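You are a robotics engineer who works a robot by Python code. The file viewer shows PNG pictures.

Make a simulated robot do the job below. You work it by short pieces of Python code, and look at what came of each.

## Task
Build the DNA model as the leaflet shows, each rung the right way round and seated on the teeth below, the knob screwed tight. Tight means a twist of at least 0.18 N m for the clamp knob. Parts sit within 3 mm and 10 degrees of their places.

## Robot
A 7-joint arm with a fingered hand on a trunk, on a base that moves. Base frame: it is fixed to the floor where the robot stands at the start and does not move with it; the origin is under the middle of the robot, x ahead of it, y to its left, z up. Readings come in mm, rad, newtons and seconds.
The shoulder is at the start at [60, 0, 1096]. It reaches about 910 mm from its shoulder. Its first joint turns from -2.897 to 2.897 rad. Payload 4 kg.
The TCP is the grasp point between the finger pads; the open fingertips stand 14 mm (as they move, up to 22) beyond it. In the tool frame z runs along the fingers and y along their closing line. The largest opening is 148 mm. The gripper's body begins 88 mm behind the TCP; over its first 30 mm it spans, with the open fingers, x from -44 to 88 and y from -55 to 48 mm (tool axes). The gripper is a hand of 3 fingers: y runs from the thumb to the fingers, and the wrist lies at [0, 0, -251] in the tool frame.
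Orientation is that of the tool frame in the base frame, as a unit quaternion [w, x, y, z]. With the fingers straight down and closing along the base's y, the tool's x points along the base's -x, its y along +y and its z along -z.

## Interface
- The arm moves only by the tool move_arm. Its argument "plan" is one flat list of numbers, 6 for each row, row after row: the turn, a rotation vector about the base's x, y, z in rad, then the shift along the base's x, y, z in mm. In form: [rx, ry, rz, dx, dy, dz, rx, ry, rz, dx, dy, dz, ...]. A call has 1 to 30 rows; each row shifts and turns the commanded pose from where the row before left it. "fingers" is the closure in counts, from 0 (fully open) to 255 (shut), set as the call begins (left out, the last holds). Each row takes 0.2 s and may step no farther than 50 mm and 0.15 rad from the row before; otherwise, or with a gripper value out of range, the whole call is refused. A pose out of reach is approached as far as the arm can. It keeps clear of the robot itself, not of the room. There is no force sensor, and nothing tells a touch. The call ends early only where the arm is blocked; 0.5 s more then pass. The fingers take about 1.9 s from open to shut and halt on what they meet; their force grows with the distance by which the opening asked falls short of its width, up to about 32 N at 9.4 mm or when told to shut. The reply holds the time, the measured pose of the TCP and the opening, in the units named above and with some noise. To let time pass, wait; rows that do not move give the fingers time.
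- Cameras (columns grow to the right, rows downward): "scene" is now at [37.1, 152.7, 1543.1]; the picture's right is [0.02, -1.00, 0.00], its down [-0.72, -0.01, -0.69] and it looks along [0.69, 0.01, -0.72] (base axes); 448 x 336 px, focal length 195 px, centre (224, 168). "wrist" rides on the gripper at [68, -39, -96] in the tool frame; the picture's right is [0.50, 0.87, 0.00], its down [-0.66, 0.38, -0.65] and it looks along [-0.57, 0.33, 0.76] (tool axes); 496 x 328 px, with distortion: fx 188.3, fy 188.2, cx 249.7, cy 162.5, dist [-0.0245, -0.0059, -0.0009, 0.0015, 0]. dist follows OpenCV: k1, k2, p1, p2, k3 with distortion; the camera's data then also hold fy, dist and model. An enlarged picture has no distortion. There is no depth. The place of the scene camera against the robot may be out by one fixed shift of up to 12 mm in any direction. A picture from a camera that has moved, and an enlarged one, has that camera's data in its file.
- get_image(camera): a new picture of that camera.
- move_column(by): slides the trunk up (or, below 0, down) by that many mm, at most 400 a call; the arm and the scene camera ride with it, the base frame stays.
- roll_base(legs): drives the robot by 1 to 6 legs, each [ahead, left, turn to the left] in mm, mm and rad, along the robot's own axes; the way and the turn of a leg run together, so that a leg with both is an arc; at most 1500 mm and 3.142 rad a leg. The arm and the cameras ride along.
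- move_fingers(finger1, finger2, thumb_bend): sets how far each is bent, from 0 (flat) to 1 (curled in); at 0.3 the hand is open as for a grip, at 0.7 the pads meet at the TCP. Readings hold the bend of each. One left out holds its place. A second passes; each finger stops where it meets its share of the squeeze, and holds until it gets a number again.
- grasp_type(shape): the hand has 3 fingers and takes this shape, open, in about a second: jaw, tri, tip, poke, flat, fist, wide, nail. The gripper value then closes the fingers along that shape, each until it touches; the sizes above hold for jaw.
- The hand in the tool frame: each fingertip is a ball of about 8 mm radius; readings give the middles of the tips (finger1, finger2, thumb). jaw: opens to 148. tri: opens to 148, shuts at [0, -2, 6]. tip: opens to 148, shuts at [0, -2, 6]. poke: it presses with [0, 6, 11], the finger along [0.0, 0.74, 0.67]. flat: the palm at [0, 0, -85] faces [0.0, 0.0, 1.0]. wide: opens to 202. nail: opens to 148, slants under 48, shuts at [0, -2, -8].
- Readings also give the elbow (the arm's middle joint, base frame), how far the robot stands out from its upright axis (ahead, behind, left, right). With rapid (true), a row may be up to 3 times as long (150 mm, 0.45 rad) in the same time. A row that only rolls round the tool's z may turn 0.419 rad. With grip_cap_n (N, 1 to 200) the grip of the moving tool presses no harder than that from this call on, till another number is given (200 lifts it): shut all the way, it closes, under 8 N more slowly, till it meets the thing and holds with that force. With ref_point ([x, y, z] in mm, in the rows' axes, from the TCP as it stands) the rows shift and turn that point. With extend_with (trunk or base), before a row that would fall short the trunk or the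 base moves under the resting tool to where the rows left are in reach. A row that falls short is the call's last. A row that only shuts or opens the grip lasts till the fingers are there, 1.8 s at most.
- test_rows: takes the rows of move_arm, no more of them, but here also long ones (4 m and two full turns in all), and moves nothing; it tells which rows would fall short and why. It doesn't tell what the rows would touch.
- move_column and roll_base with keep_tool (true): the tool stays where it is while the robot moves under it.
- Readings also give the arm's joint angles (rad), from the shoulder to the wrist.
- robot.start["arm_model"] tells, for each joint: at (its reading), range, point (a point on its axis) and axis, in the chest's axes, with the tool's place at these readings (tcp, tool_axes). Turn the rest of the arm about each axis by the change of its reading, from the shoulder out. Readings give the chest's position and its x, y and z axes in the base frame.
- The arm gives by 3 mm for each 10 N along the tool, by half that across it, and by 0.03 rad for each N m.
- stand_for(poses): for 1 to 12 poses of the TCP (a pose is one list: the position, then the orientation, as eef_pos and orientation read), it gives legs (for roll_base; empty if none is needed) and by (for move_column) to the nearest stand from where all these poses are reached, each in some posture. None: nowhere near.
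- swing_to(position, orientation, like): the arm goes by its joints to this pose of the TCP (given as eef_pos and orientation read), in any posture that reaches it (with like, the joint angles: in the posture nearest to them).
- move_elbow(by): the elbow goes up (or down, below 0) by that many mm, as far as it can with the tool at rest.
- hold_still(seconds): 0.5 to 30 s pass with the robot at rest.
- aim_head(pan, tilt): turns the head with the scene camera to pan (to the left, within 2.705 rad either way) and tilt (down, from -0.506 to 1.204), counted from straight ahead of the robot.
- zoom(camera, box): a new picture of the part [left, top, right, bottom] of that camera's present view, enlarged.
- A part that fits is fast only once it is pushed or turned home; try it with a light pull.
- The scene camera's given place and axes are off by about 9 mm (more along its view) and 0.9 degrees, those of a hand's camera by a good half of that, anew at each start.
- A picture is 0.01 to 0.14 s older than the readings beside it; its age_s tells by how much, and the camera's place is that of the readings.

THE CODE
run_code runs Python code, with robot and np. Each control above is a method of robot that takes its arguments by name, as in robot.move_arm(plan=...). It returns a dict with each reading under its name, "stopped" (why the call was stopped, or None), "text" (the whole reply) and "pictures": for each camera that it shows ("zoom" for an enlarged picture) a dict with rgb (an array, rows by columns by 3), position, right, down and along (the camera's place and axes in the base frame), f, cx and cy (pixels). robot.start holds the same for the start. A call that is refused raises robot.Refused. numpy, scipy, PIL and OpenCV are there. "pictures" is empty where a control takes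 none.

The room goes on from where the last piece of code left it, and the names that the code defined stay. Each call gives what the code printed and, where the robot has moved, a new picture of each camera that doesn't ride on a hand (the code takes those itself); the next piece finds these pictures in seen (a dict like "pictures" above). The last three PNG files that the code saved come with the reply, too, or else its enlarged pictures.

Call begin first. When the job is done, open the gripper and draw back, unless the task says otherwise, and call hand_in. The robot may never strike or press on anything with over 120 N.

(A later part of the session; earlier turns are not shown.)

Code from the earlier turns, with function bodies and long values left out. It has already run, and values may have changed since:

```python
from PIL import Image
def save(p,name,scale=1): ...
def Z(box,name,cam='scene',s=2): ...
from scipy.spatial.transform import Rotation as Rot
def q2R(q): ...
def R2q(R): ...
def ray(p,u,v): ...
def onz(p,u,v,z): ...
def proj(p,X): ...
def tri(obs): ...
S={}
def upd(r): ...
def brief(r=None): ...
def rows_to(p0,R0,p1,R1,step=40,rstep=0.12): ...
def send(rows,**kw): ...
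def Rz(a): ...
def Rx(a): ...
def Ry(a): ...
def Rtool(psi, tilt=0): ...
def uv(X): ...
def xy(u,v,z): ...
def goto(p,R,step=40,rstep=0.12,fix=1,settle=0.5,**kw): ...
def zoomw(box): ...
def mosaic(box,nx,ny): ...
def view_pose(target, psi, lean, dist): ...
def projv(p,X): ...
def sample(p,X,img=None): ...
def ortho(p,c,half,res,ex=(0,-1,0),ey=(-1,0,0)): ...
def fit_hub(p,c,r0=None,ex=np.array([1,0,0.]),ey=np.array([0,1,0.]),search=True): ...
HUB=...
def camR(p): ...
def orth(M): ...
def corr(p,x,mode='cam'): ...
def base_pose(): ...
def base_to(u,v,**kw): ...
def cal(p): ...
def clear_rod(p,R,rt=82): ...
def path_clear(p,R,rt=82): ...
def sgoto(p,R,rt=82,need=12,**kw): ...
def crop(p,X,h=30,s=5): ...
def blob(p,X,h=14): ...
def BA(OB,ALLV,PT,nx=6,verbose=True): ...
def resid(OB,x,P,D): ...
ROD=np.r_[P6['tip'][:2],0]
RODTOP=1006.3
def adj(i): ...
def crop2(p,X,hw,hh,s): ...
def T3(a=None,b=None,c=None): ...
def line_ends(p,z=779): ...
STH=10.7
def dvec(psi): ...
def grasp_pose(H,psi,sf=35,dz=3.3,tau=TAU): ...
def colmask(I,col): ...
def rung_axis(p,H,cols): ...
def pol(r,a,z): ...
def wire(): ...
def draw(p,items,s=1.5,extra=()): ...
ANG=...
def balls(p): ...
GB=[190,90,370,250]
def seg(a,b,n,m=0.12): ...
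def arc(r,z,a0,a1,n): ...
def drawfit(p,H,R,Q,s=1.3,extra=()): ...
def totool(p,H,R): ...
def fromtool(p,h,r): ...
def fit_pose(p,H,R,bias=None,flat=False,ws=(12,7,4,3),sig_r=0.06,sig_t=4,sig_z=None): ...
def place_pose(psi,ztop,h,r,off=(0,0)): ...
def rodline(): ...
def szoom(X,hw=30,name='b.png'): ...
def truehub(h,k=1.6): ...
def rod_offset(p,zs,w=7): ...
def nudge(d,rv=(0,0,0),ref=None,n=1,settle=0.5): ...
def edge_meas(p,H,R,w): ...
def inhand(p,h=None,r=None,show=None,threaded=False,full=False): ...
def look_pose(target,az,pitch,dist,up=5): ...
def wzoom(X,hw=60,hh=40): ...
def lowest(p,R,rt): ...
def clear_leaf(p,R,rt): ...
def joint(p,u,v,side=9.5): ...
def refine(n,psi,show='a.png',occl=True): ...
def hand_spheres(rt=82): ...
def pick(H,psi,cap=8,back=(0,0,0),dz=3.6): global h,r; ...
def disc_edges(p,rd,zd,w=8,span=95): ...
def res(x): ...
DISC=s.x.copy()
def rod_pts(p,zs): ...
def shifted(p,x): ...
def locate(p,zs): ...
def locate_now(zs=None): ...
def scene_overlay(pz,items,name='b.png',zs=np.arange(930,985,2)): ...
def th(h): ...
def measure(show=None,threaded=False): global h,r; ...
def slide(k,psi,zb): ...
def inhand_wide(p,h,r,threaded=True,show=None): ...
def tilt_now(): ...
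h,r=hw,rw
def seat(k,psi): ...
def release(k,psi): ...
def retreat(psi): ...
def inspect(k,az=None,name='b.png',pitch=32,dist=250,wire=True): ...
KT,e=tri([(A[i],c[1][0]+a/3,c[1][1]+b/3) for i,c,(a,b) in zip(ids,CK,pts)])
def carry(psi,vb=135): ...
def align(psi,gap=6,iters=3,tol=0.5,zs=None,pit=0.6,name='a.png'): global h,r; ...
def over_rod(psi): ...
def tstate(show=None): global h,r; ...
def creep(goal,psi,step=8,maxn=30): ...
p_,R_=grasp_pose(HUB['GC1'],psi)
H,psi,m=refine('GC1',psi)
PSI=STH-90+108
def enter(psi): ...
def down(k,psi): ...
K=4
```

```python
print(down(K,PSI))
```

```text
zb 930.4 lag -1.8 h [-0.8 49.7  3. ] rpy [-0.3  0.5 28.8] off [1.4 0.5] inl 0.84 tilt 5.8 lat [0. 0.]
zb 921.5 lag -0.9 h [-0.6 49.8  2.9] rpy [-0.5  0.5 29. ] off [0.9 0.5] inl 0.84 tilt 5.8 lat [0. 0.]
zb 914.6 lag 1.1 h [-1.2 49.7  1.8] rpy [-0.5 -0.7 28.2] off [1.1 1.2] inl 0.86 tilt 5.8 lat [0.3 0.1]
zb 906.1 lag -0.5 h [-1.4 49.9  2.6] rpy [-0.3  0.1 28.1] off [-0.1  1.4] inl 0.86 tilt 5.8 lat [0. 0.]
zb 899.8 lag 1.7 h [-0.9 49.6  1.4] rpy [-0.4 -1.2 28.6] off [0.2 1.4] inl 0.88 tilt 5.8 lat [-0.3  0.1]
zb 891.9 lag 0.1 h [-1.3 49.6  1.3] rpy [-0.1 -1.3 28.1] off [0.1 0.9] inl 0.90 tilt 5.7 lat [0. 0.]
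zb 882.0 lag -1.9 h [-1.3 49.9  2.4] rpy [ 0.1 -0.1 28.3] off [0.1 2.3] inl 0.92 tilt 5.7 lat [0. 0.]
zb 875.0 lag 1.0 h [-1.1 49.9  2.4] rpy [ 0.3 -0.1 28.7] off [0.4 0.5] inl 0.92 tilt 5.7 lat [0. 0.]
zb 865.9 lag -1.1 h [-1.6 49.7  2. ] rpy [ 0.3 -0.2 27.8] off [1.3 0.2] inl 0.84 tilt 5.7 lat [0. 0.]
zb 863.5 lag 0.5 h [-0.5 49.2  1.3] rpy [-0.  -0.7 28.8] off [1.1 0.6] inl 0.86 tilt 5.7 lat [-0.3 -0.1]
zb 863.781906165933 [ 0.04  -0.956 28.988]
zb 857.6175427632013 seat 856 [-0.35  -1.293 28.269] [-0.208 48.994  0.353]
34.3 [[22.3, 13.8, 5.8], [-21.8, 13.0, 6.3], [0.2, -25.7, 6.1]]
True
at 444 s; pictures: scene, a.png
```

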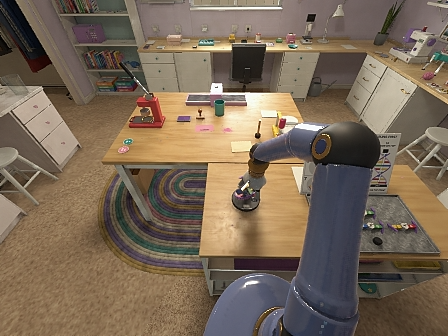

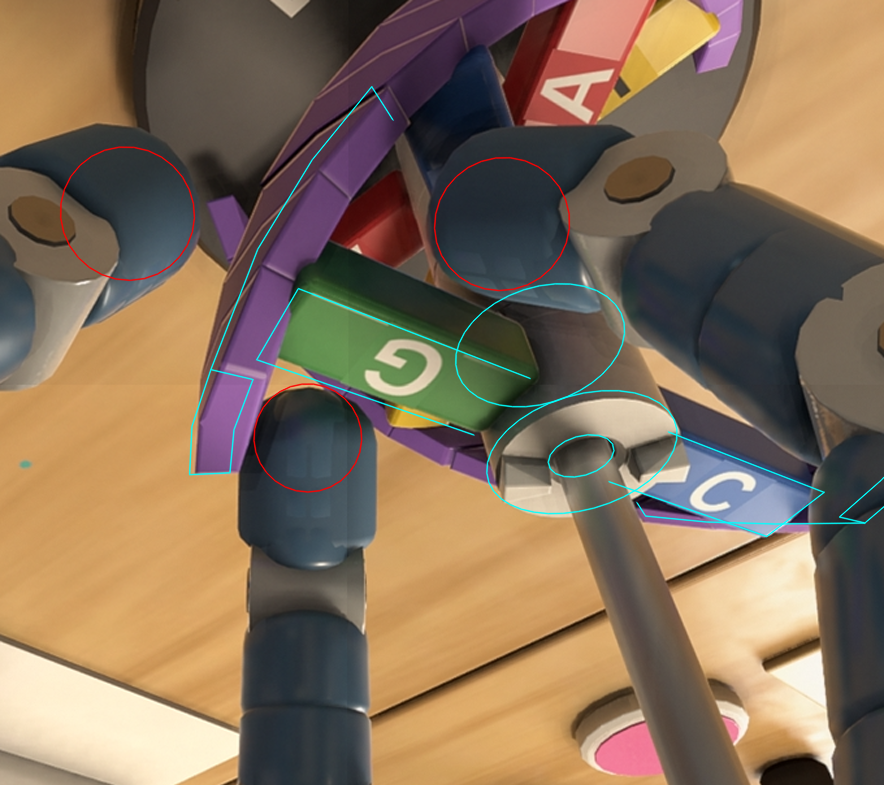

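```python
def rung_pts():
    P=[]
    for o_ in (0,180):
        for a in np.arange(-28,28.1,2):
            zt=min(0,(a-7)*0.62)
            for rr in (49.3,55): P.append(pol(rr,a+o_,zt))
        for x in np.arange(13,49,3):
            for y in (-7,7): P.append(Rz(np.radians(o_))@[x,y,-4.3])
    for a in range(0,360,15): P.append(pol(13.2,a,2))
    return np.array(P)
RP_=rung_pts(); LEFT=['AT1','AT3','GC2','GC3','AT5']
def clear_others(n,p,R,rt=25):
    H=hand_spheres(rt); X=p+H[:,:3]@R.T; out={}
    for k in LEFT:
        if k==n: continue
        P=HUB[k]+RP_@Rz(np.radians(ANG[k])).T; out[k]=round(float((np.linalg.norm(X[:,None]-P[None],axis=2)-H[:,3:]).min()),1)
    P=np.array([KT+pol(13,a,0) for a in range(0,360,15)]); out['knob']=round(float((np.linalg.norm(X[:,None]-P[None],axis=2)-H[:,3:]).min()),1)
    return out
def hover(n,psi,vb):
    p_,R_=grasp_pose(HUB[n],psi); print(uv(p_),clear_others(n,p_,R_),clear_leaf(p_,R_,25)[0])
    y0=np.degrees(np.arctan2(S['R'][1,1],S['R'][0,1])); c,_=base_pose(); z=max(S['p'][2],950)
    sgoto(xy(590,uv(c)[1]+10,z),Rtool(y0,4),rt=25,fix=0,need=8); goto(xy(590,uv(c)[1]+10,z),Rtool((y0+psi)/2,4),fix=0)
    base_to(160,vb)
    goto(p_+[0,0,100],R_,fix=0); goto(p_+[0,0,24],R_,step=20,fix=0); brief(); print(S['r']['elbow'])
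    return refine(n,psi)
retreat(PSI)
H,psi,m=hover('AT3',ANG['AT3'],-130)
pz=szoom(np.r_[ROD[:2],850],24)
```

```text
[ 674.574 -138.471  782.436] {'AT1': 2.1, 'GC2': 104.4, 'GC3': 103.3, 'AT5': 243.5, 'knob': 163.0} 69.19803547045179
base [ 159.335 -123.098 1095.7  ] 10.235664173920535
t 458.6 p [687.7, -12.7, 806.8] q [0.072, 0.991, 0.113, 0.01] open 34.4 bend [0.61, 0.61, 0.61] 
  tips [[22.3, 13.8, 5.8], [-21.8, 13.0, 6.3], [0.2, -25.7, 6.1]] J [-0.023, 0.757, 0.037, 1.854, -0.328, 0.552, 1.854]
[489.0, -28.0, 1316.2]
refine [-0.125 -1.118 -0.001] yaw -77.36 med 0.61
at 459 s; pictures: scene, a.png, b.png
```

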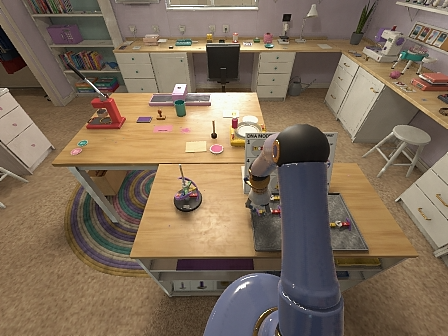

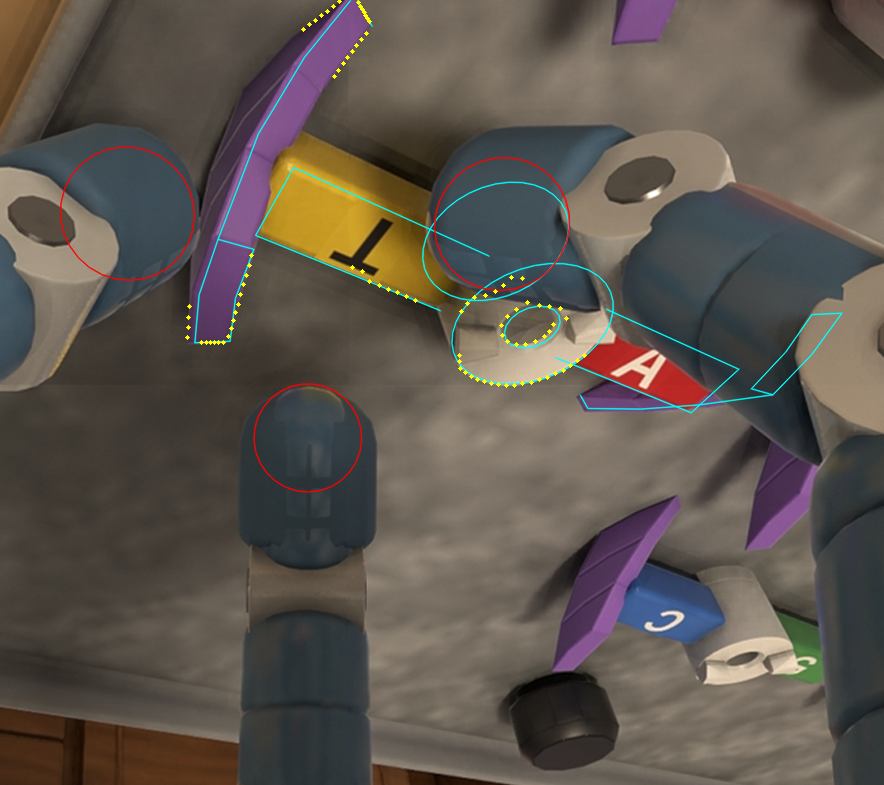

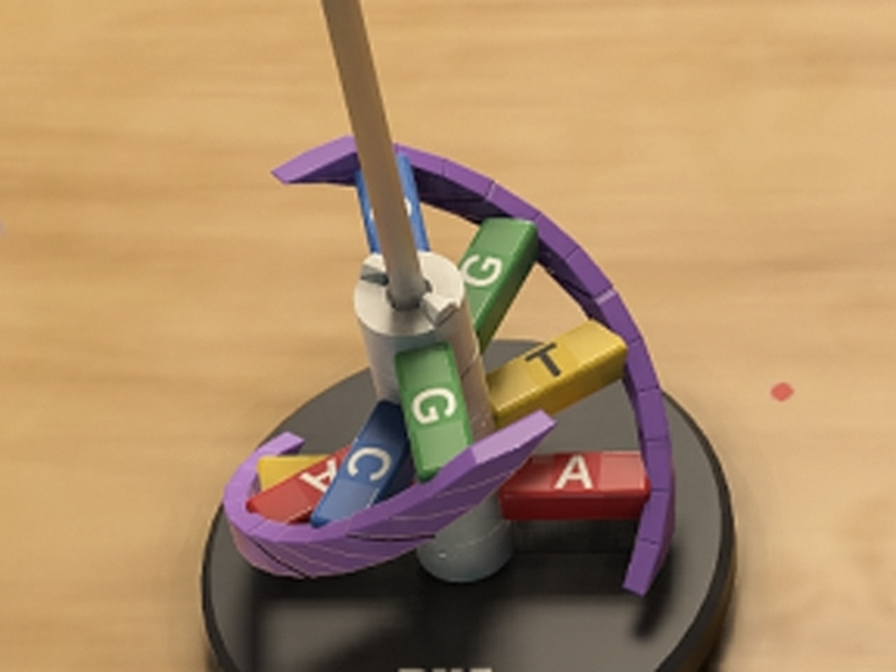

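```python
upd(robot.move_arm(plan=[0]*12,fingers=201)); upd(robot.hold_still(seconds=0.6)); print(S['r']['fingertips'])
pick(H,psi,cap=7); LEFT.remove('AT3')
K=5; PSI=STH-90+36*(K-1)
def align2(psi,gap=6,iters=5,pit=0.6,name='c.png',zs=None):
    global h,r
    zs=np.arange(max(870,790+22*(K-1)+18),965,8) if zs is None else zs
    for it in range(iters):
        md,x=locate_now(zs); m=cal(mosaic(GB,2,2)); m=shifted(m,x); h,r=inhand(m,h,r); H,R=fromtool(m,th(h),r); B=H-22*R[:,2]
        d=np.r_[ROD[:2],RODTOP+gap]-B; rv=Rot.from_matrix(Rz(np.radians(psi))@Ry(np.radians(pit))@R.T).as_rotvec()
        print('   need',d.round(2),'(tool x,y)',(S['R'].T@np.r_[d[:2],0])[:2].round(2),np.degrees(rv).round(1))
        if np.linalg.norm(d[:2])<0.6 and np.linalg.norm(rv[:2])<0.02 and abs(rv[2])<0.035 and abs(d[2])<2: break
        if it==iters-1: break
        g=0.9 if it==0 else 0.6
        nudge(d*g,rv*0.8*(np.linalg.norm(rv)>0.012),ref=B-m['tp'],n=int(max(1,np.ceil(np.linalg.norm(d)/6))))
    I=draw(m,[fromtool(m,h,r)],1.0,rodline()); J=draw(shifted(md,x),[],1.3,rodline()+[np.array([pol(DISC[0],a,DISC[1]) for a in range(0,361,5)])+ROD+[DISC[2],DISC[3],0]])
    o=np.zeros((max(I.shape[0],J.shape[0]),I.shape[1]+J.shape[1],3),np.uint8); o[:I.shape[0],:I.shape[1]]=I; o[:J.shape[0],I.shape[1]:]=J; Image.fromarray(o).save(name)
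    return B,d
carry(PSI); off,B,R,m=measure()
over_rod(PSI); B,d=align2(PSI)
pz=szoom(np.r_[ROD[:2],1005],20)
```

```text
[[20.6, 11.7, 6.1], [-21.4, 11.9, 5.8], [0.7, -24.0, 6.0]]
at grasp [-0.139  0.282  0.265]
15.8 [[13.5, 7.3, 5.3], [-11.1, 6.8, 6.4], [0.4, -15.9, 4.6]]
t 467.7 p [687.7, -12.9, 841.8] q [0.066, 0.992, 0.109, 0.005] open 15.8 bend [0.66, 0.67, 0.65] 
  tips [[13.2, 6.8, 5.7], [-11.1, 6.8, 6.4], [0.4, -14.5, 4.8]] J [-0.003, 0.679, 0.052, 1.852, -0.286, 0.635, 1.806]
in hand [ 0.75 47.52  3.76] rel [0.2 0.2 0.4] world [698.8 -59.2 844.3] [ -0.2   0.4 -76.6] med 0.14 inl 0.87
elbow [284.6, -75.4, 1433.3]
base [ 157.698  134.209 1094.4  ] 10.63232642749676
in hand [ 0.64 48.18  3.88] rel [-0.2 -0.3  0.9] world [ 571.4  306.2 1072.5] [-0.3 -0.7 66.5] med 0.48 inl 0.76
   bottom z 1051.9 off [-132.67  -23.56] [[13.9, 7.3, 5.2], [-12.3, 7.1, 5.0], [0.4, -14.5, 4.8]]
t 482.3 p [682.2, 286.1, 1033.4] q [0.015, 0.23, 0.971, 0.063] open 17.5 bend [0.67, 0.67, 0.65] 
  tips [[13.9, 7.3, 5.2], [-12.3, 7.1, 5.0], [0.4, -14.5, 4.8]] J [0.14, 0.445, 0.18, 1.564, 0.028, 1.061, -0.913]
   locate [-1.28 -0.2  -0.52] [-1.4  1.3  0.3] sd [0.44 0.29 0.51] n 17 9 med 0.23
in hand [-0.22 48.64  3.71] rel [ 1.4 -0.1  0.4] world [ 703.   329.3 1035.4] [ 1.4  0.3 64.3] med 0.40 inl 0.80
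   need [ 1.89  0.46 -2.49] (tool x,y) [-1.48  1.24] [-0.9 -1.1  0.5]
   locate [-0.51  0.53 -0.48] [-0.3  0.2  0.2] sd [0.45 0.29 0.57] n 14 9 med 0.21
in hand [ 0.01 48.75  4.58] rel [0.7 0.6 0.5] world [ 704.   330.3 1032.6] [ 0.   1.3 64.8] med 0.39 inl 0.74
   need [0.55 0.12 0.34] (tool x,y) [-0.44  0.35] [ 0.6 -0.3 -0.1]
at 483 s; pictures: scene, a.png, c.png, b.png
```

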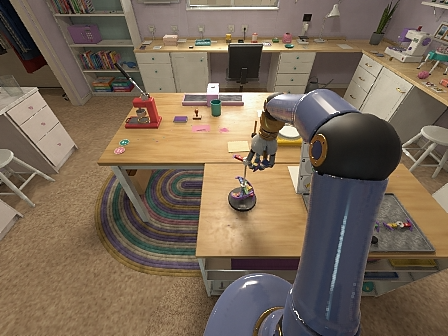

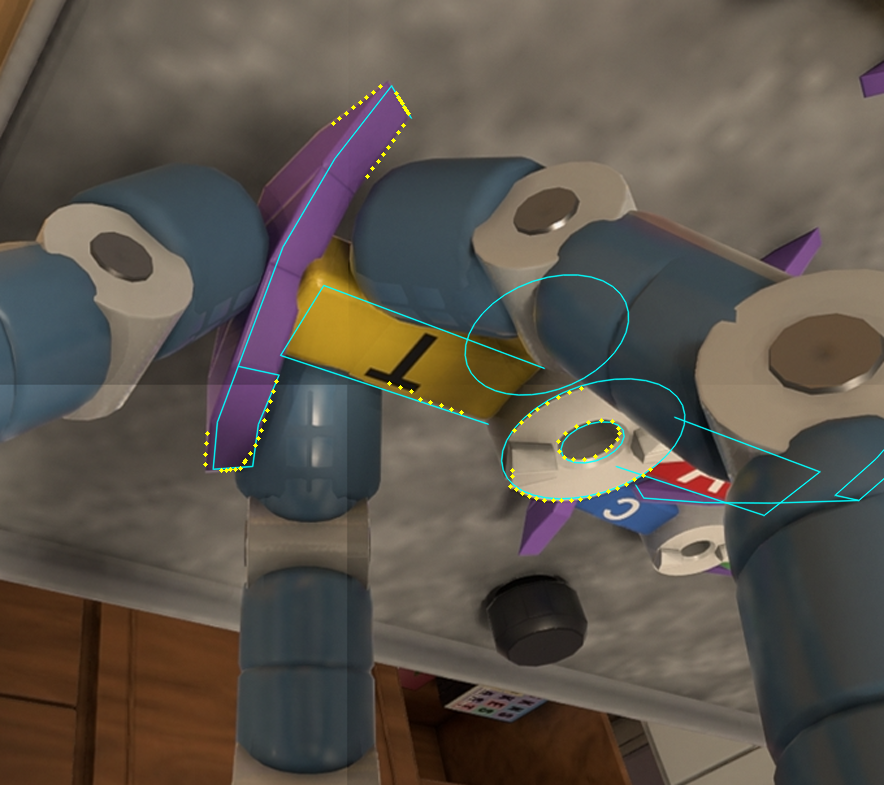

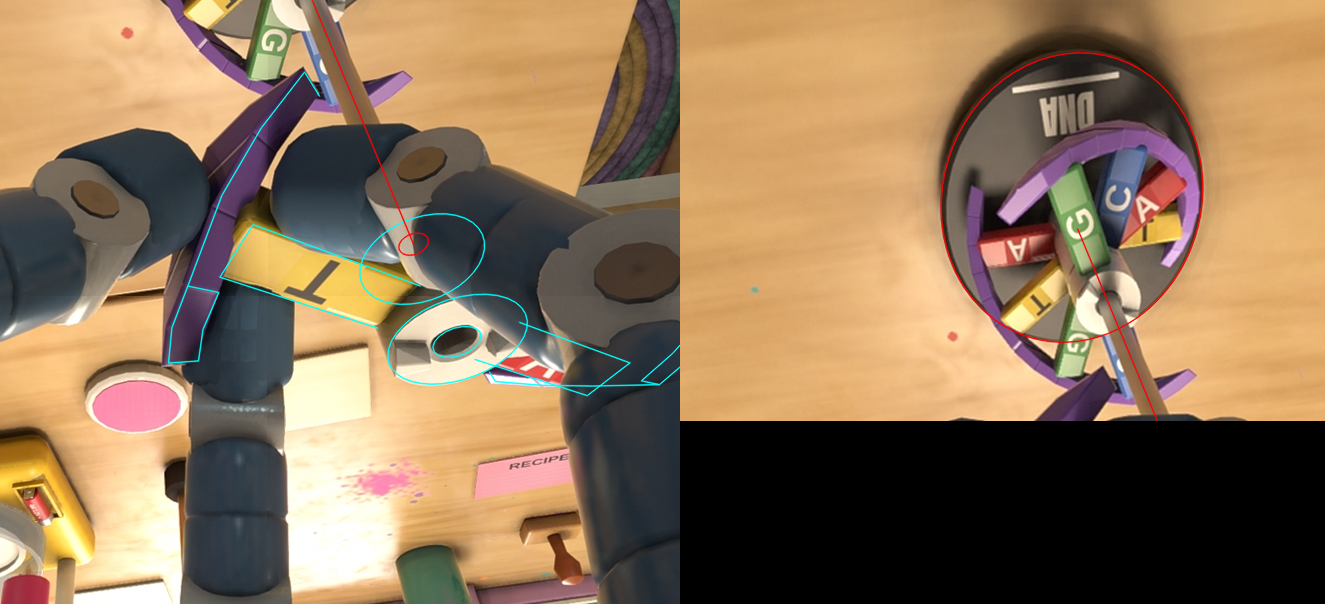

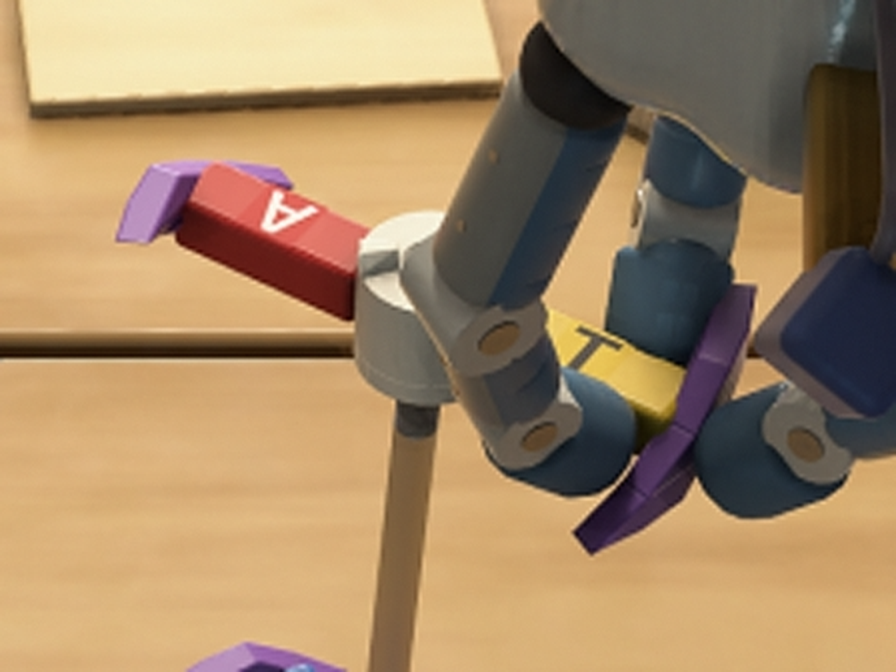

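```python
def creep(goal,psi,step=8,maxn=30):
    Ht,R,e,sc=tstate(); hf=h.copy(); zexp=Ht[2]
    for i in range(maxn):
        zb=0.5*(Ht[2]+zexp)-22
        if zb-goal<1.5: break
        dz=-min(step,zb-goal); rv=np.zeros(3)
        if e[1]<-0.8 and tilt_now()>6.0: rv+=np.radians(0.8)*R[:,1]
        if e[1]>2.2: rv+=np.radians(-0.7)*R[:,1]
        if abs(e[0])>1.8: rv+=np.radians(-0.3*e[0])*R[:,0]
        dh=h-hf; lat=S['R']@np.r_[0.5*dh[:2],0]; lat[2]=0
        if np.linalg.norm(lat)<0.25: lat*=0
        else: hf[:2]+=0.5*dh[:2]
        up=1.5 if e[1]<-1.8 else 0
        rows=([list(rv)+[lat[0],lat[1],up],[0]*6] if rv.any() or lat.any() or up else [])+[[0,0,0,0,0,(dz-up)/3]]*3
        r_=send(rows,ref_point=[float(x) for x in (np.r_[ROD[:2],Ht[2]-11]-S['p'])]); upd(robot.hold_still(seconds=0.5))
        Ht,R,e,sc=tstate('a.png'); zexp+=dz; lag=Ht[2]-zexp; zexp+=0.25*lag
        print('zb %.1f lag %.1f h %s rpy %s off %s inl %.2f tilt %.1f lat %s'%(Ht[2]-22,lag,h.round(1),e.round(1),(S['R'].T@np.r_[(Ht-ROD)[:2],0])[:2].round(1),sc,tilt_now(),(S['R'].T@lat)[:2].round(1)))
        if r_.get('stopped') or lag>3.8 or e[1]<-3.2: print('BINDING'); return None
    return Ht,e
def down(k,psi):
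    res_=creep(790+22*(k-1)+7,psi,maxn=24)
    if res_ is not None and res_[0][2]-22<790+22*(k-1)+11:
        g=seat(k,psi)
        if g<2.8: release(k,psi); return True
    return False
nudge(0.5*np.r_[d[:2],0])
if enter(PSI): print(down(K,PSI))
```

```text
locate [ 0.14 -0.55 -0.33] [-0.1  0.3 -0.1] sd [0.44 0.3  0.5 ] n 17 4 med 0.15
in hand [-0.84 48.98  5.23] rel [ 0.8  1.2 -0.2] world [ 705.   330.4 1020.6] [ 0.1  1.8 64. ] med 0.37 inl 0.78
   need [-0.38  0.17  1.28] (tool x,y) [ 0.42 -0.01] [ 1.1 -0.6  0.7]
zb 991.1 lag -1.2 h [-0.6 48.7  4.6] rpy [-0.1  1.  64.2] off [0.8 0.7] inl 0.81 tilt 7.1 lat [0. 0.]
zb 984.3 lag 0.3 h [ 0.3 48.5  3.5] rpy [ 0.1 -0.6 65.4] off [-0.1  0.2] inl 0.76 tilt 7.1 lat [0. 0.]
zb 977.1 lag 1.0 h [-0.6 48.7  3.6] rpy [ 0.1 -0.2 64.4] off [ 0.8 -1. ] inl 0.74 tilt 7.1 lat [ 0.6 -0.2]
zb 969.1 lag 0.7 h [-0.5 48.7  3.8] rpy [-0.1  0.1 64.4] off [ 0.3 -0. ] inl 0.73 tilt 7.1 lat [0. 0.]
zb 960.3 lag -0.3 h [-0.4 48.7  3.9] rpy [ 0.6 -0.  64.7] off [0.7 0.2] inl 0.70 tilt 7.1 lat [0. 0.]
zb 953.0 lag 0.5 h [-0.  49.   4.8] rpy [-0.1  0.9 64.9] off [0.9 0.6] inl 0.71 tilt 7.1 lat [0. 0.]
zb 944.2 lag -0.4 h [ 0.3 48.6  3.5] rpy [ 0.  -0.9 65.4] off [1.6 0.8] inl 0.71 tilt 7.2 lat [0. 0.]
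zb 934.5 lag -2.1 h [-0.8 48.9  4.3] rpy [ 0.5  0.7 64.2] off [1.7 0.4] inl 0.68 tilt 6.5 lat [ 0.3 -0.1]
zb 929.3 lag 1.3 h [-1.  48.6  3.1] rpy [ 0.2 -0.5 63.9] off [0.3 1.6] inl 0.74 tilt 6.6 lat [-0.4  0.1]
zb 920.4 lag 0.0 h [ 0.4 49.1  4.4] rpy [-0.7  0.7 65.3] off [1.7 0.8] inl 0.71 tilt 6.5 lat [-0.3 -0.1]
zb 914.6 lag 2.3 h [-0.  48.2  2. ] rpy [-0.2 -1.6 64.8] off [1.6 0.8] inl 0.79 tilt 6.6 lat [0.5 0.2]
zb 902.4 lag -2.5 h [-1.1 49.   3.8] rpy [-0.2  1.2 63.6] off [1.5 0. ] inl 0.71 tilt 5.5 lat [ 0.1 -0.3]
zb 898.9 lag 2.6 h [ 0.4 48.4  2.1] rpy [-0.5 -0.8 65.3] off [1.4 1. ] inl 0.68 tilt 5.5 lat [-0.5  0.2]
zb 887.3 lag -1.6 h [ 0.1 48.6  3.2] rpy [-0.3  1.  64.6] off [1.3 1.1] inl 0.73 tilt 5.5 lat [ 0.5 -0.1]
zb 886.7 lag 1.1 h [-0.2 48.2  1.6] rpy [-0.1 -0.6 64.3] off [1.4 0.2] inl 0.70 tilt 5.5 lat [0. 0.]
zb 886.718062255722 [-0.112 -0.602 64.258]
zb 879.7518064119707 seat 878 [ 0.195 -0.739 63.875] [-0.19  48.28   1.206]
34.7 [[21.4, 13.0, 5.9], [-21.3, 12.8, 5.7], [0.3, -26.8, 5.6]]
True
at 517 s; pictures: scene, a.png
```

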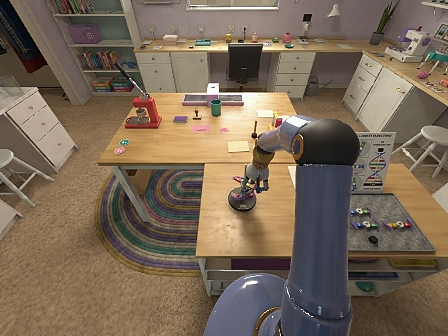

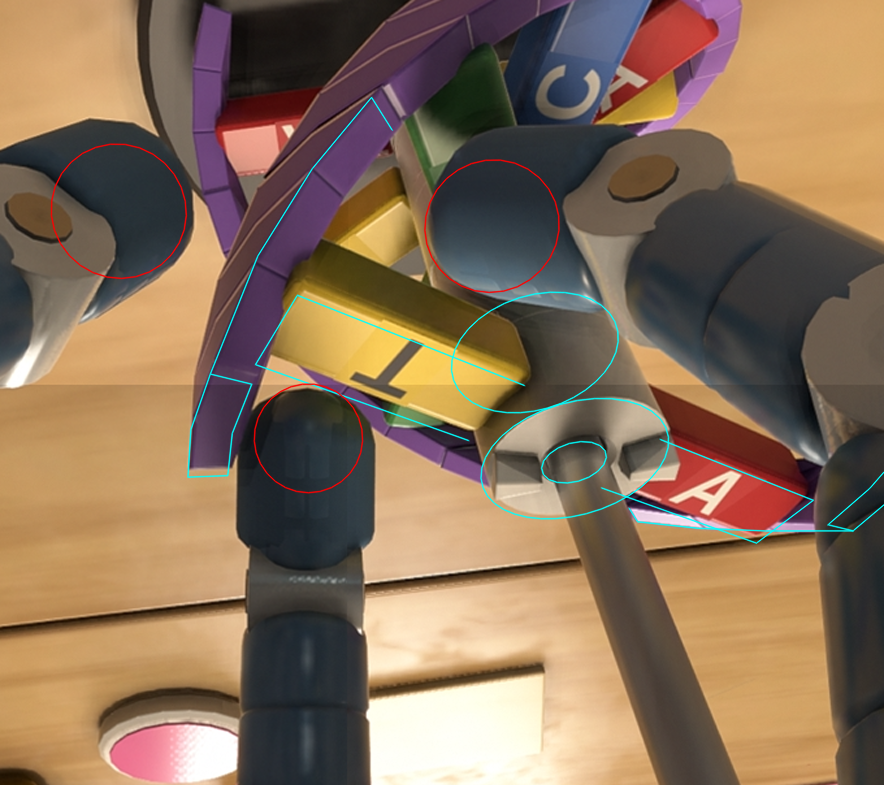

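```python
retreat(PSI)
ANG['GC3']=-81.5
H,psi,m=hover('GC3',ANG['GC3'],-250)
pz=szoom(np.r_[ROD[:2],860],24)
```

```text
[ 613.903 -280.832  782.436] {'AT1': 83.4, 'GC2': 7.7, 'AT5': 106.2, 'knob': 17.8} 119.92348210004329
base [ 158.284 -237.421 1096.   ] 10.049134356382913
t 533.8 p [654.0, -166.7, 805.0] q [0.07, 0.995, 0.075, 0.004] open 34.7 bend [0.61, 0.61, 0.61] 
  tips [[21.4, 13.0, 5.9], [-21.3, 12.8, 5.7], [0.3, -26.8, 5.6]] J [-0.232, 0.693, -0.298, 2.075, 0.127, 0.403, 1.48]
[483.4, -108.3, 1331.7]
refine [-0.776 -1.103  0.   ] yaw -81.32 med 0.27
at 534 s; pictures: scene, a.png, b.png
```

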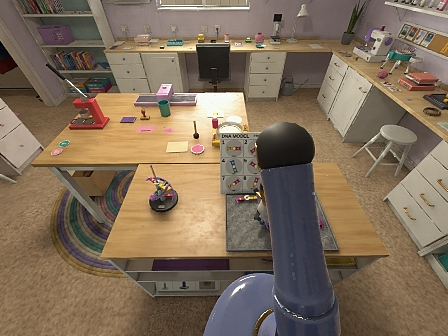

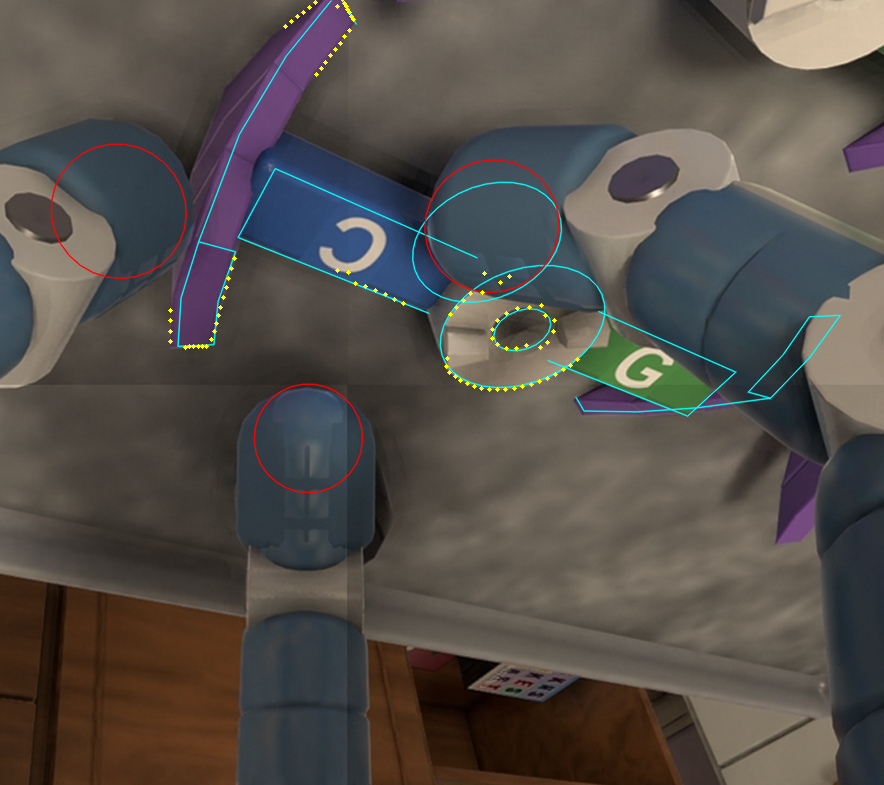

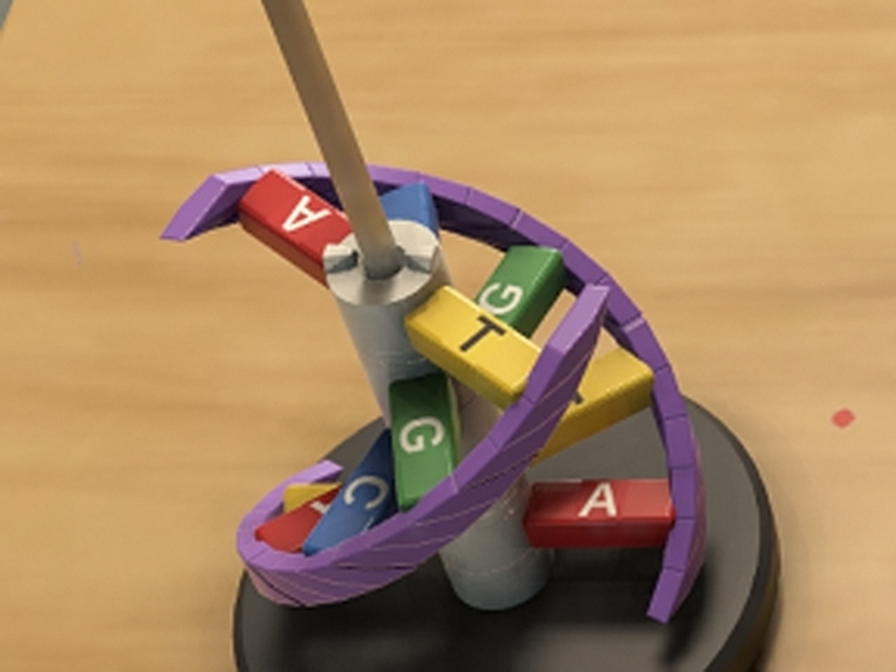

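```python
pick(H,psi,cap=7); LEFT.remove('GC3')
K=6; PSI=STH-90+36*(K-1)
carry(PSI); off,B,R,m=measure()
over_rod(PSI); B,d=align2(PSI)
pz=szoom(np.r_[ROD[:2],1005],20)
```

```text
at grasp [-0.087  2.479  1.963]
11.2 [[12.9, 7.2, 5.7], [-12.5, 7.3, 6.4], [0.6, -11.3, 5.8]]
t 541.8 p [654.5, -163.5, 843.6] q [0.068, 0.995, 0.074, 0.008] open 11.2 bend [0.66, 0.67, 0.68] 
  tips [[12.9, 7.2, 5.7], [-11.9, 8.1, 6.1], [0.2, -10.6, 5.7]] J [-0.278, 0.592, -0.346, 2.089, 0.108, 0.487, 1.491]
in hand [-0.19 51.05  5.1 ] rel [ 0.9 -0.8 -0.7] world [ 661.9 -214.2  845.5] [  1.1  -0.9 -81.7] med 0.24 inl 0.78
elbow [322.0, -175.8, 1427.2]
base [ 155.462  131.471 1095.9  ] 11.19194992130113
in hand [-1.25 52.51  6.2 ] rel [ 1.1 -0.6 -1.1] world [ 539.7  317.4 1073.9] [  0.6  -1.  101.2] med 0.39 inl 0.72
   bottom z 1053.3 off [-163.95  -13.08] [[12.9, 7.6, 5.6], [-11.9, 8.1, 6.1], [0.2, -10.6, 5.7]]
t 557.6 p [712.1, 280.9, 1038.7] q [0.002, -0.096, 0.993, 0.065] open 10.9 bend [0.67, 0.67, 0.68] 
  tips [[12.9, 7.6, 5.6], [-11.9, 8.1, 6.1], [0.2, -10.6, 5.7]] J [-0.068, 0.581, -0.18, 1.33, 0.239, 1.239, -1.728]
   locate [ 0.2  -1.06 -0.28] [-1.7 -0.4  0. ] sd [0.29 0.54 0.7 ] n 8 5 med 0.40
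in hand [-1.65 52.66  6.54] rel [ 1.8 -0.1 -1.2] world [ 703.8  332.2 1038.6] [  0.7   0.3 100.2] med 0.26 inl 0.75
   need [-0.17 -1.32 -5.7 ] (tool x,y) [ 0.42 -1.26] [-0.2 -0.8  0.5]
   locate [ 0.45 -0.67 -0.19] [-1.1 -0.9 -0.1] sd [0.28 0.56 0.7 ] n 9 4 med 0.36
in hand [-1.69 52.69  6.75] rel [ 1.8  0.1 -1.3] world [ 703.   331.4 1030.7] [  0.2   1.1 100.7] med 0.37 inl 0.72
   need [ 0.34 -0.24  2.25] (tool x,y) [-0.29 -0.3 ] [ 0.5 -0.1  0. ]
   locate [-0.54  0.06 -0.47] [-0.2  0.2  0.1] sd [0.3  0.53 0.69] n 11 2 med 0.23
in hand [-0.94 52.56  6.63] rel [ 1.9  0.2 -0.6] world [ 702.5  329.6 1034.1] [  0.3   1.1 101.4] med 0.33 inl 0.72
   need [ 0.9   1.66 -1.12] (tool x,y) [-1.22  1.44] [ 0.6 -0.2 -0.7]
   locate [-0.08  1.17  0.06] [ 1.3 -1.  -0. ] sd [0.28 0.52 0.67] n 14 3 med 0.90
in hand [-1.02 52.66  6.92] rel [ 1.8  0.4 -0.6] world [ 703.7  331.2 1031.9] [  0.1   0.8 100.9] med 0.36 inl 0.73
   need [-0.37 -0.12  1.03] (tool x,y) [ 0.39 -0.04] [ 0.2 -0.1 -0.2]
at 561 s; pictures: scene, a.png, c.png, b.png
```

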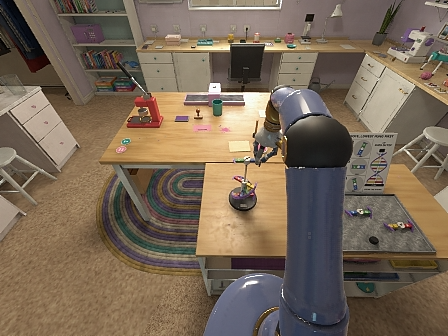

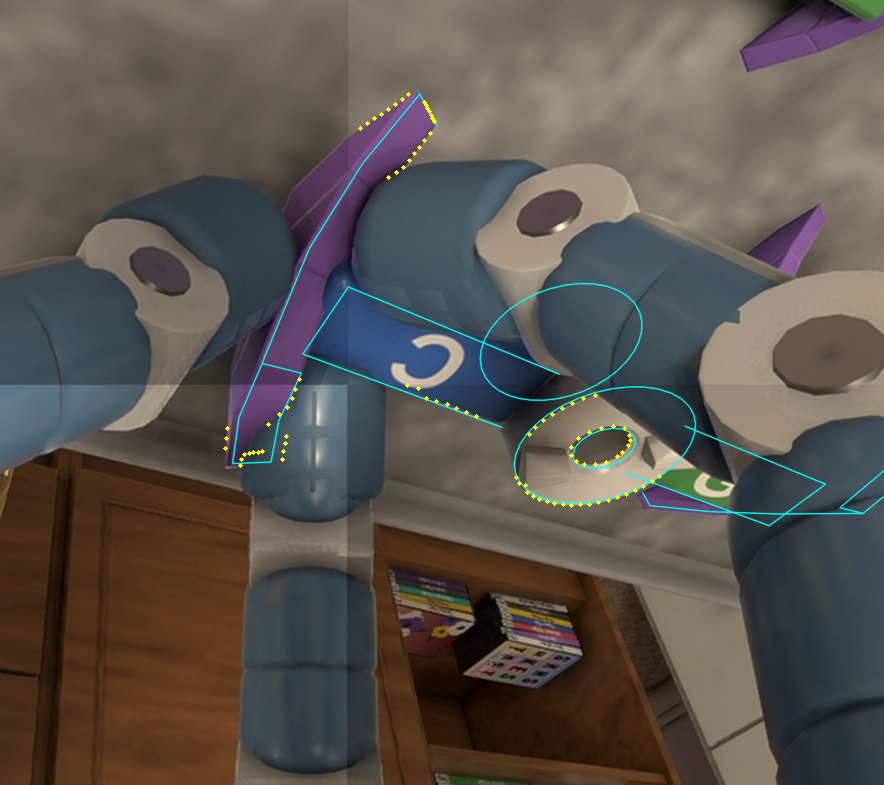

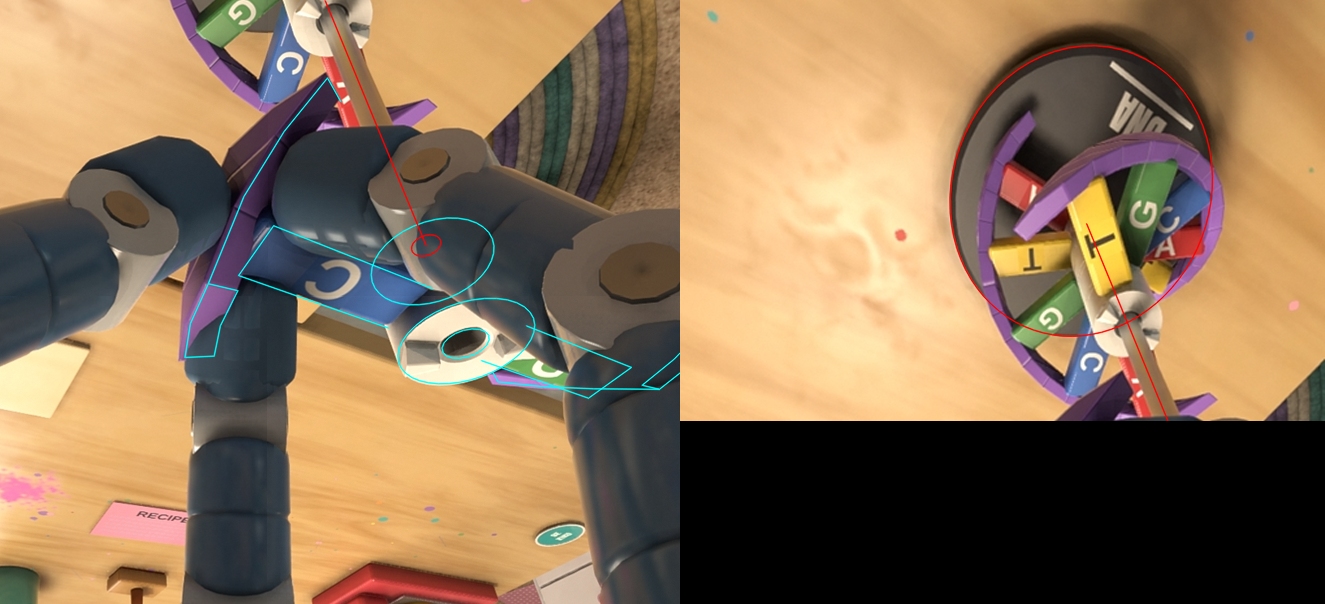

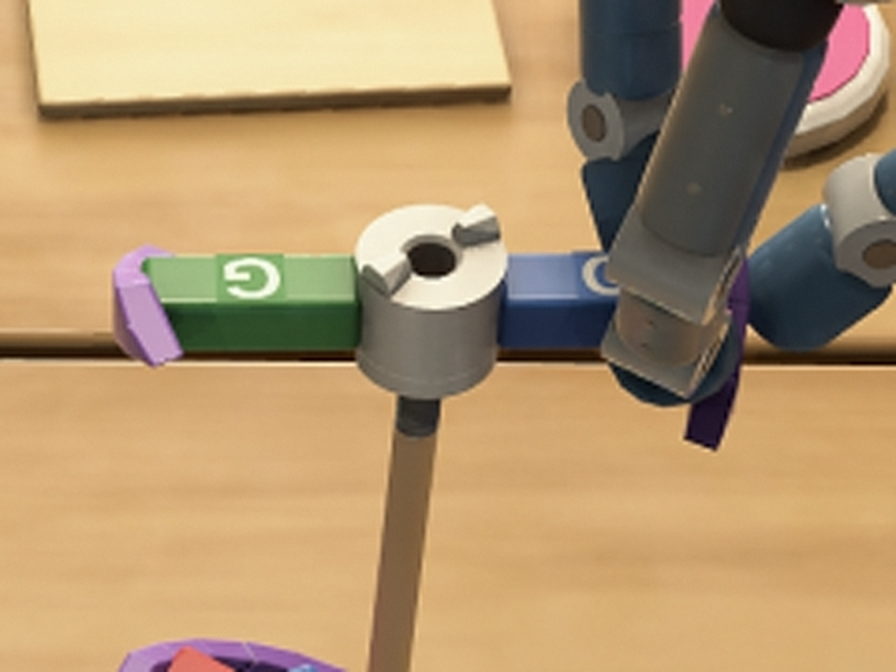

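```python
if enter(PSI): print(down(K,PSI))
pz=szoom(np.r_[ROD[:2],900],24)
```

```text
locate [ 0.1  -0.34 -0.62] [-0.6  0.  -0. ] sd [0.29 0.52 0.69] n 9 2 med 0.46
in hand [-1.19 52.7   7.56] rel [ 1.   1.1 -1. ] world [ 702.7  331.8 1019.8] [ -0.6   1.6 100.5] med 0.36 inl 0.72
   need [ 0.38 -0.51  2.12] (tool x,y) [-0.27 -0.57] [0.9 0.7 0.2]
zb 991.5 lag -0.3 h [-1.1 52.7  7.8] rpy [ -0.9   2.  100.4] off [-0.2  1. ] inl 0.86 tilt 7.2 lat [0. 0.]
zb 983.5 lag -0.2 h [-0.8 52.8  7.5] rpy [ -1.    1.  101.1] off [0.8 0.6] inl 0.78 tilt 7.1 lat [0. 0.]
zb 975.7 lag -0.0 h [-1.2 52.8  7.7] rpy [ -1.2   1.2 100.6] off [-0.   1.3] inl 0.80 tilt 7.1 lat [0. 0.]
zb 967.9 lag 0.2 h [-0.1 52.6  7.3] rpy [ -1.1   0.7 101.8] off [-0.7 -0.2] inl 0.78 tilt 7.1 lat [0. 0.]
zb 958.6 lag -1.1 h [-2.1 52.2  7.7] rpy [ -0.1   1.3 100. ] off [-0.   1.9] inl 0.80 tilt 7.1 lat [ 0.5 -0. ]
zb 951.0 lag -0.5 h [-0.9 52.3  8. ] rpy [ -0.    1.2 101.5] off [0.3 1.6] inl 0.76 tilt 7.1 lat [-0.7 -0.2]
zb 943.1 lag -0.2 h [-0.7 52.6  7.5] rpy [  0.4   0.6 101.7] off [-1.   1.6] inl 0.78 tilt 7.2 lat [0. 0.]
zb 936.2 lag 1.0 h [-0.9 52.7  7.2] rpy [  0.3   0.1 101.4] off [0.2 0.3] inl 0.82 tilt 7.4 lat [0.3 0.1]
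zb 927.8 lag 0.3 h [-1.7 52.8  6.8] rpy [ -0.3  -0.3 100.4] off [0.7 0.5] inl 0.78 tilt 7.4 lat [0. 0.]
zb 920.2 lag 0.6 h [-0.4 52.7  6.3] rpy [ -0.4  -0.9 101.7] off [ 0.2 -0.8] inl 0.80 tilt 7.3 lat [-0.3  0.1]
zb 910.9 lag -0.9 h [-0.6 52.2  6.4] rpy [ -1.2   1.  100.7] off [ 1.1 -0.7] inl 0.80 tilt 6.6 lat [0.5 0. ]
zb 906.6 lag -0.7 h [-1.3 51.9  7.4] rpy [-1.2  2.6 99.7] off [1.2 0.4] inl 0.84 tilt 6.8 lat [ 0.1 -0.2]
zb 906.5713340394362 [-1.21   2.768 99.629]
zb 902.5201812159954 seat 900 [-1.885  1.704 99.825] [-0.439 51.548  5.881]
34.8 [[21.8, 13.5, 6.1], [-20.9, 13.0, 6.1], [-0.9, -25.0, 5.7]]
True
at 589 s; pictures: scene, a.png, b.png
```

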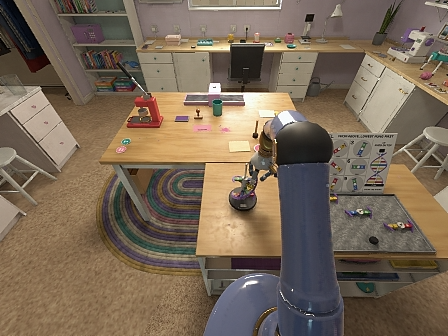

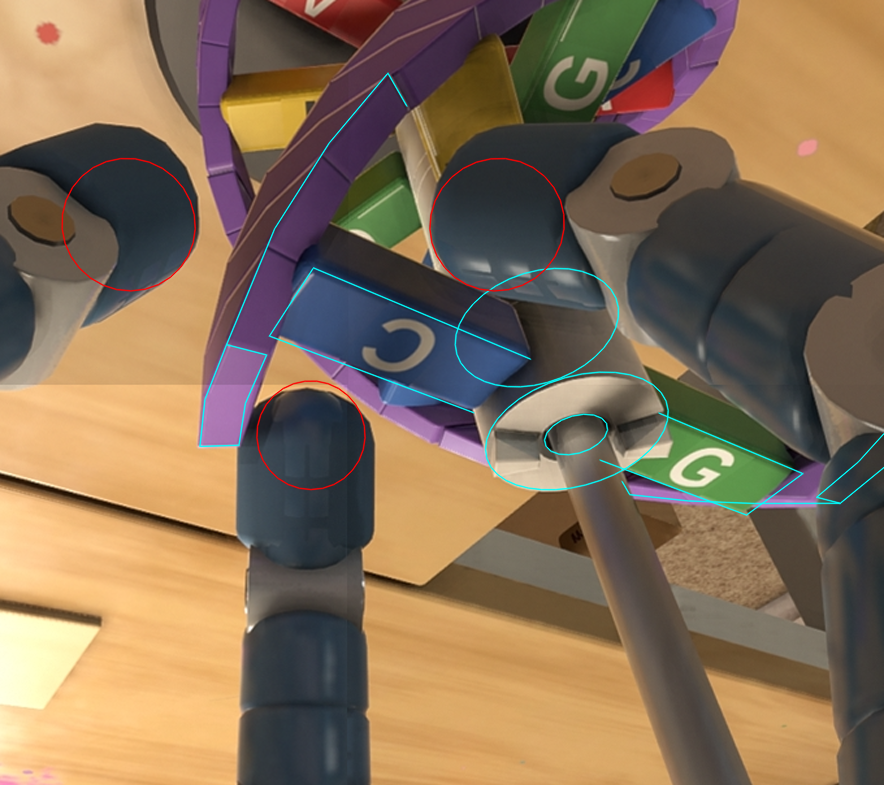

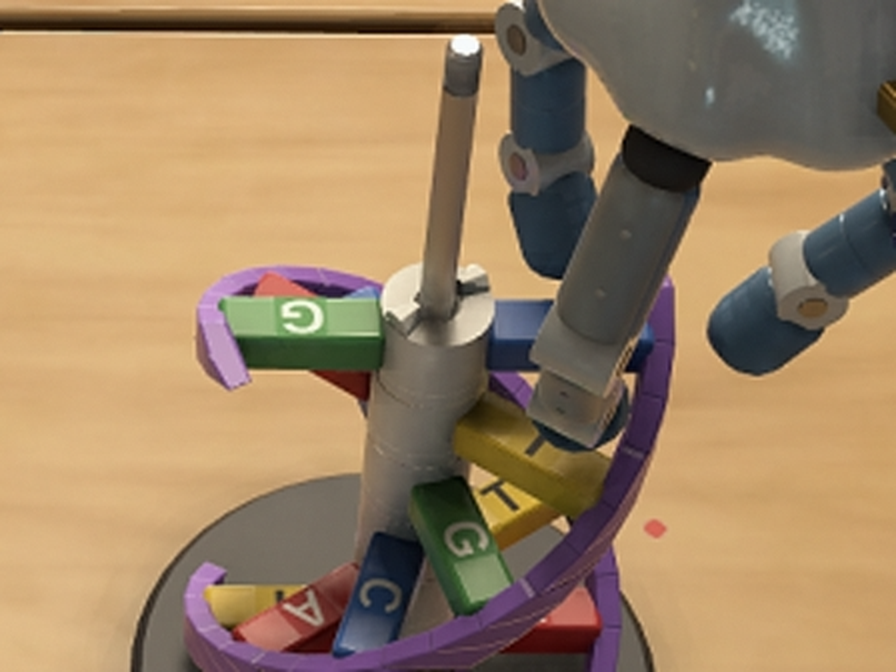

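```python
retreat(PSI)
H,psi,m=hover('AT5',ANG['AT5'],-370)
pz=szoom(np.r_[ROD[:2],870],24)
```

```text
[ 609.734 -422.849  782.436] {'AT1': 140.3, 'GC2': 40.4, 'knob': 52.9} 124.8448619675411
base [ 155.306 -355.556 1096.3  ] 9.933300333866322
t 607.7 p [675.4, -302.5, 805.0] q [0.069, 0.99, 0.119, 0.008] open 34.8 bend [0.61, 0.6, 0.61] 
  tips [[21.8, 13.5, 6.1], [-20.9, 13.0, 6.1], [-0.9, -25.0, 5.7]] J [-0.363, 0.74, -0.51, 2.08, 0.503, 0.422, 1.016]
[500.8, -197.1, 1324.7]
refine [-0.715 -0.751 -0.001] yaw -76.41 med 0.50
at 608 s; pictures: scene, a.png, b.png
```

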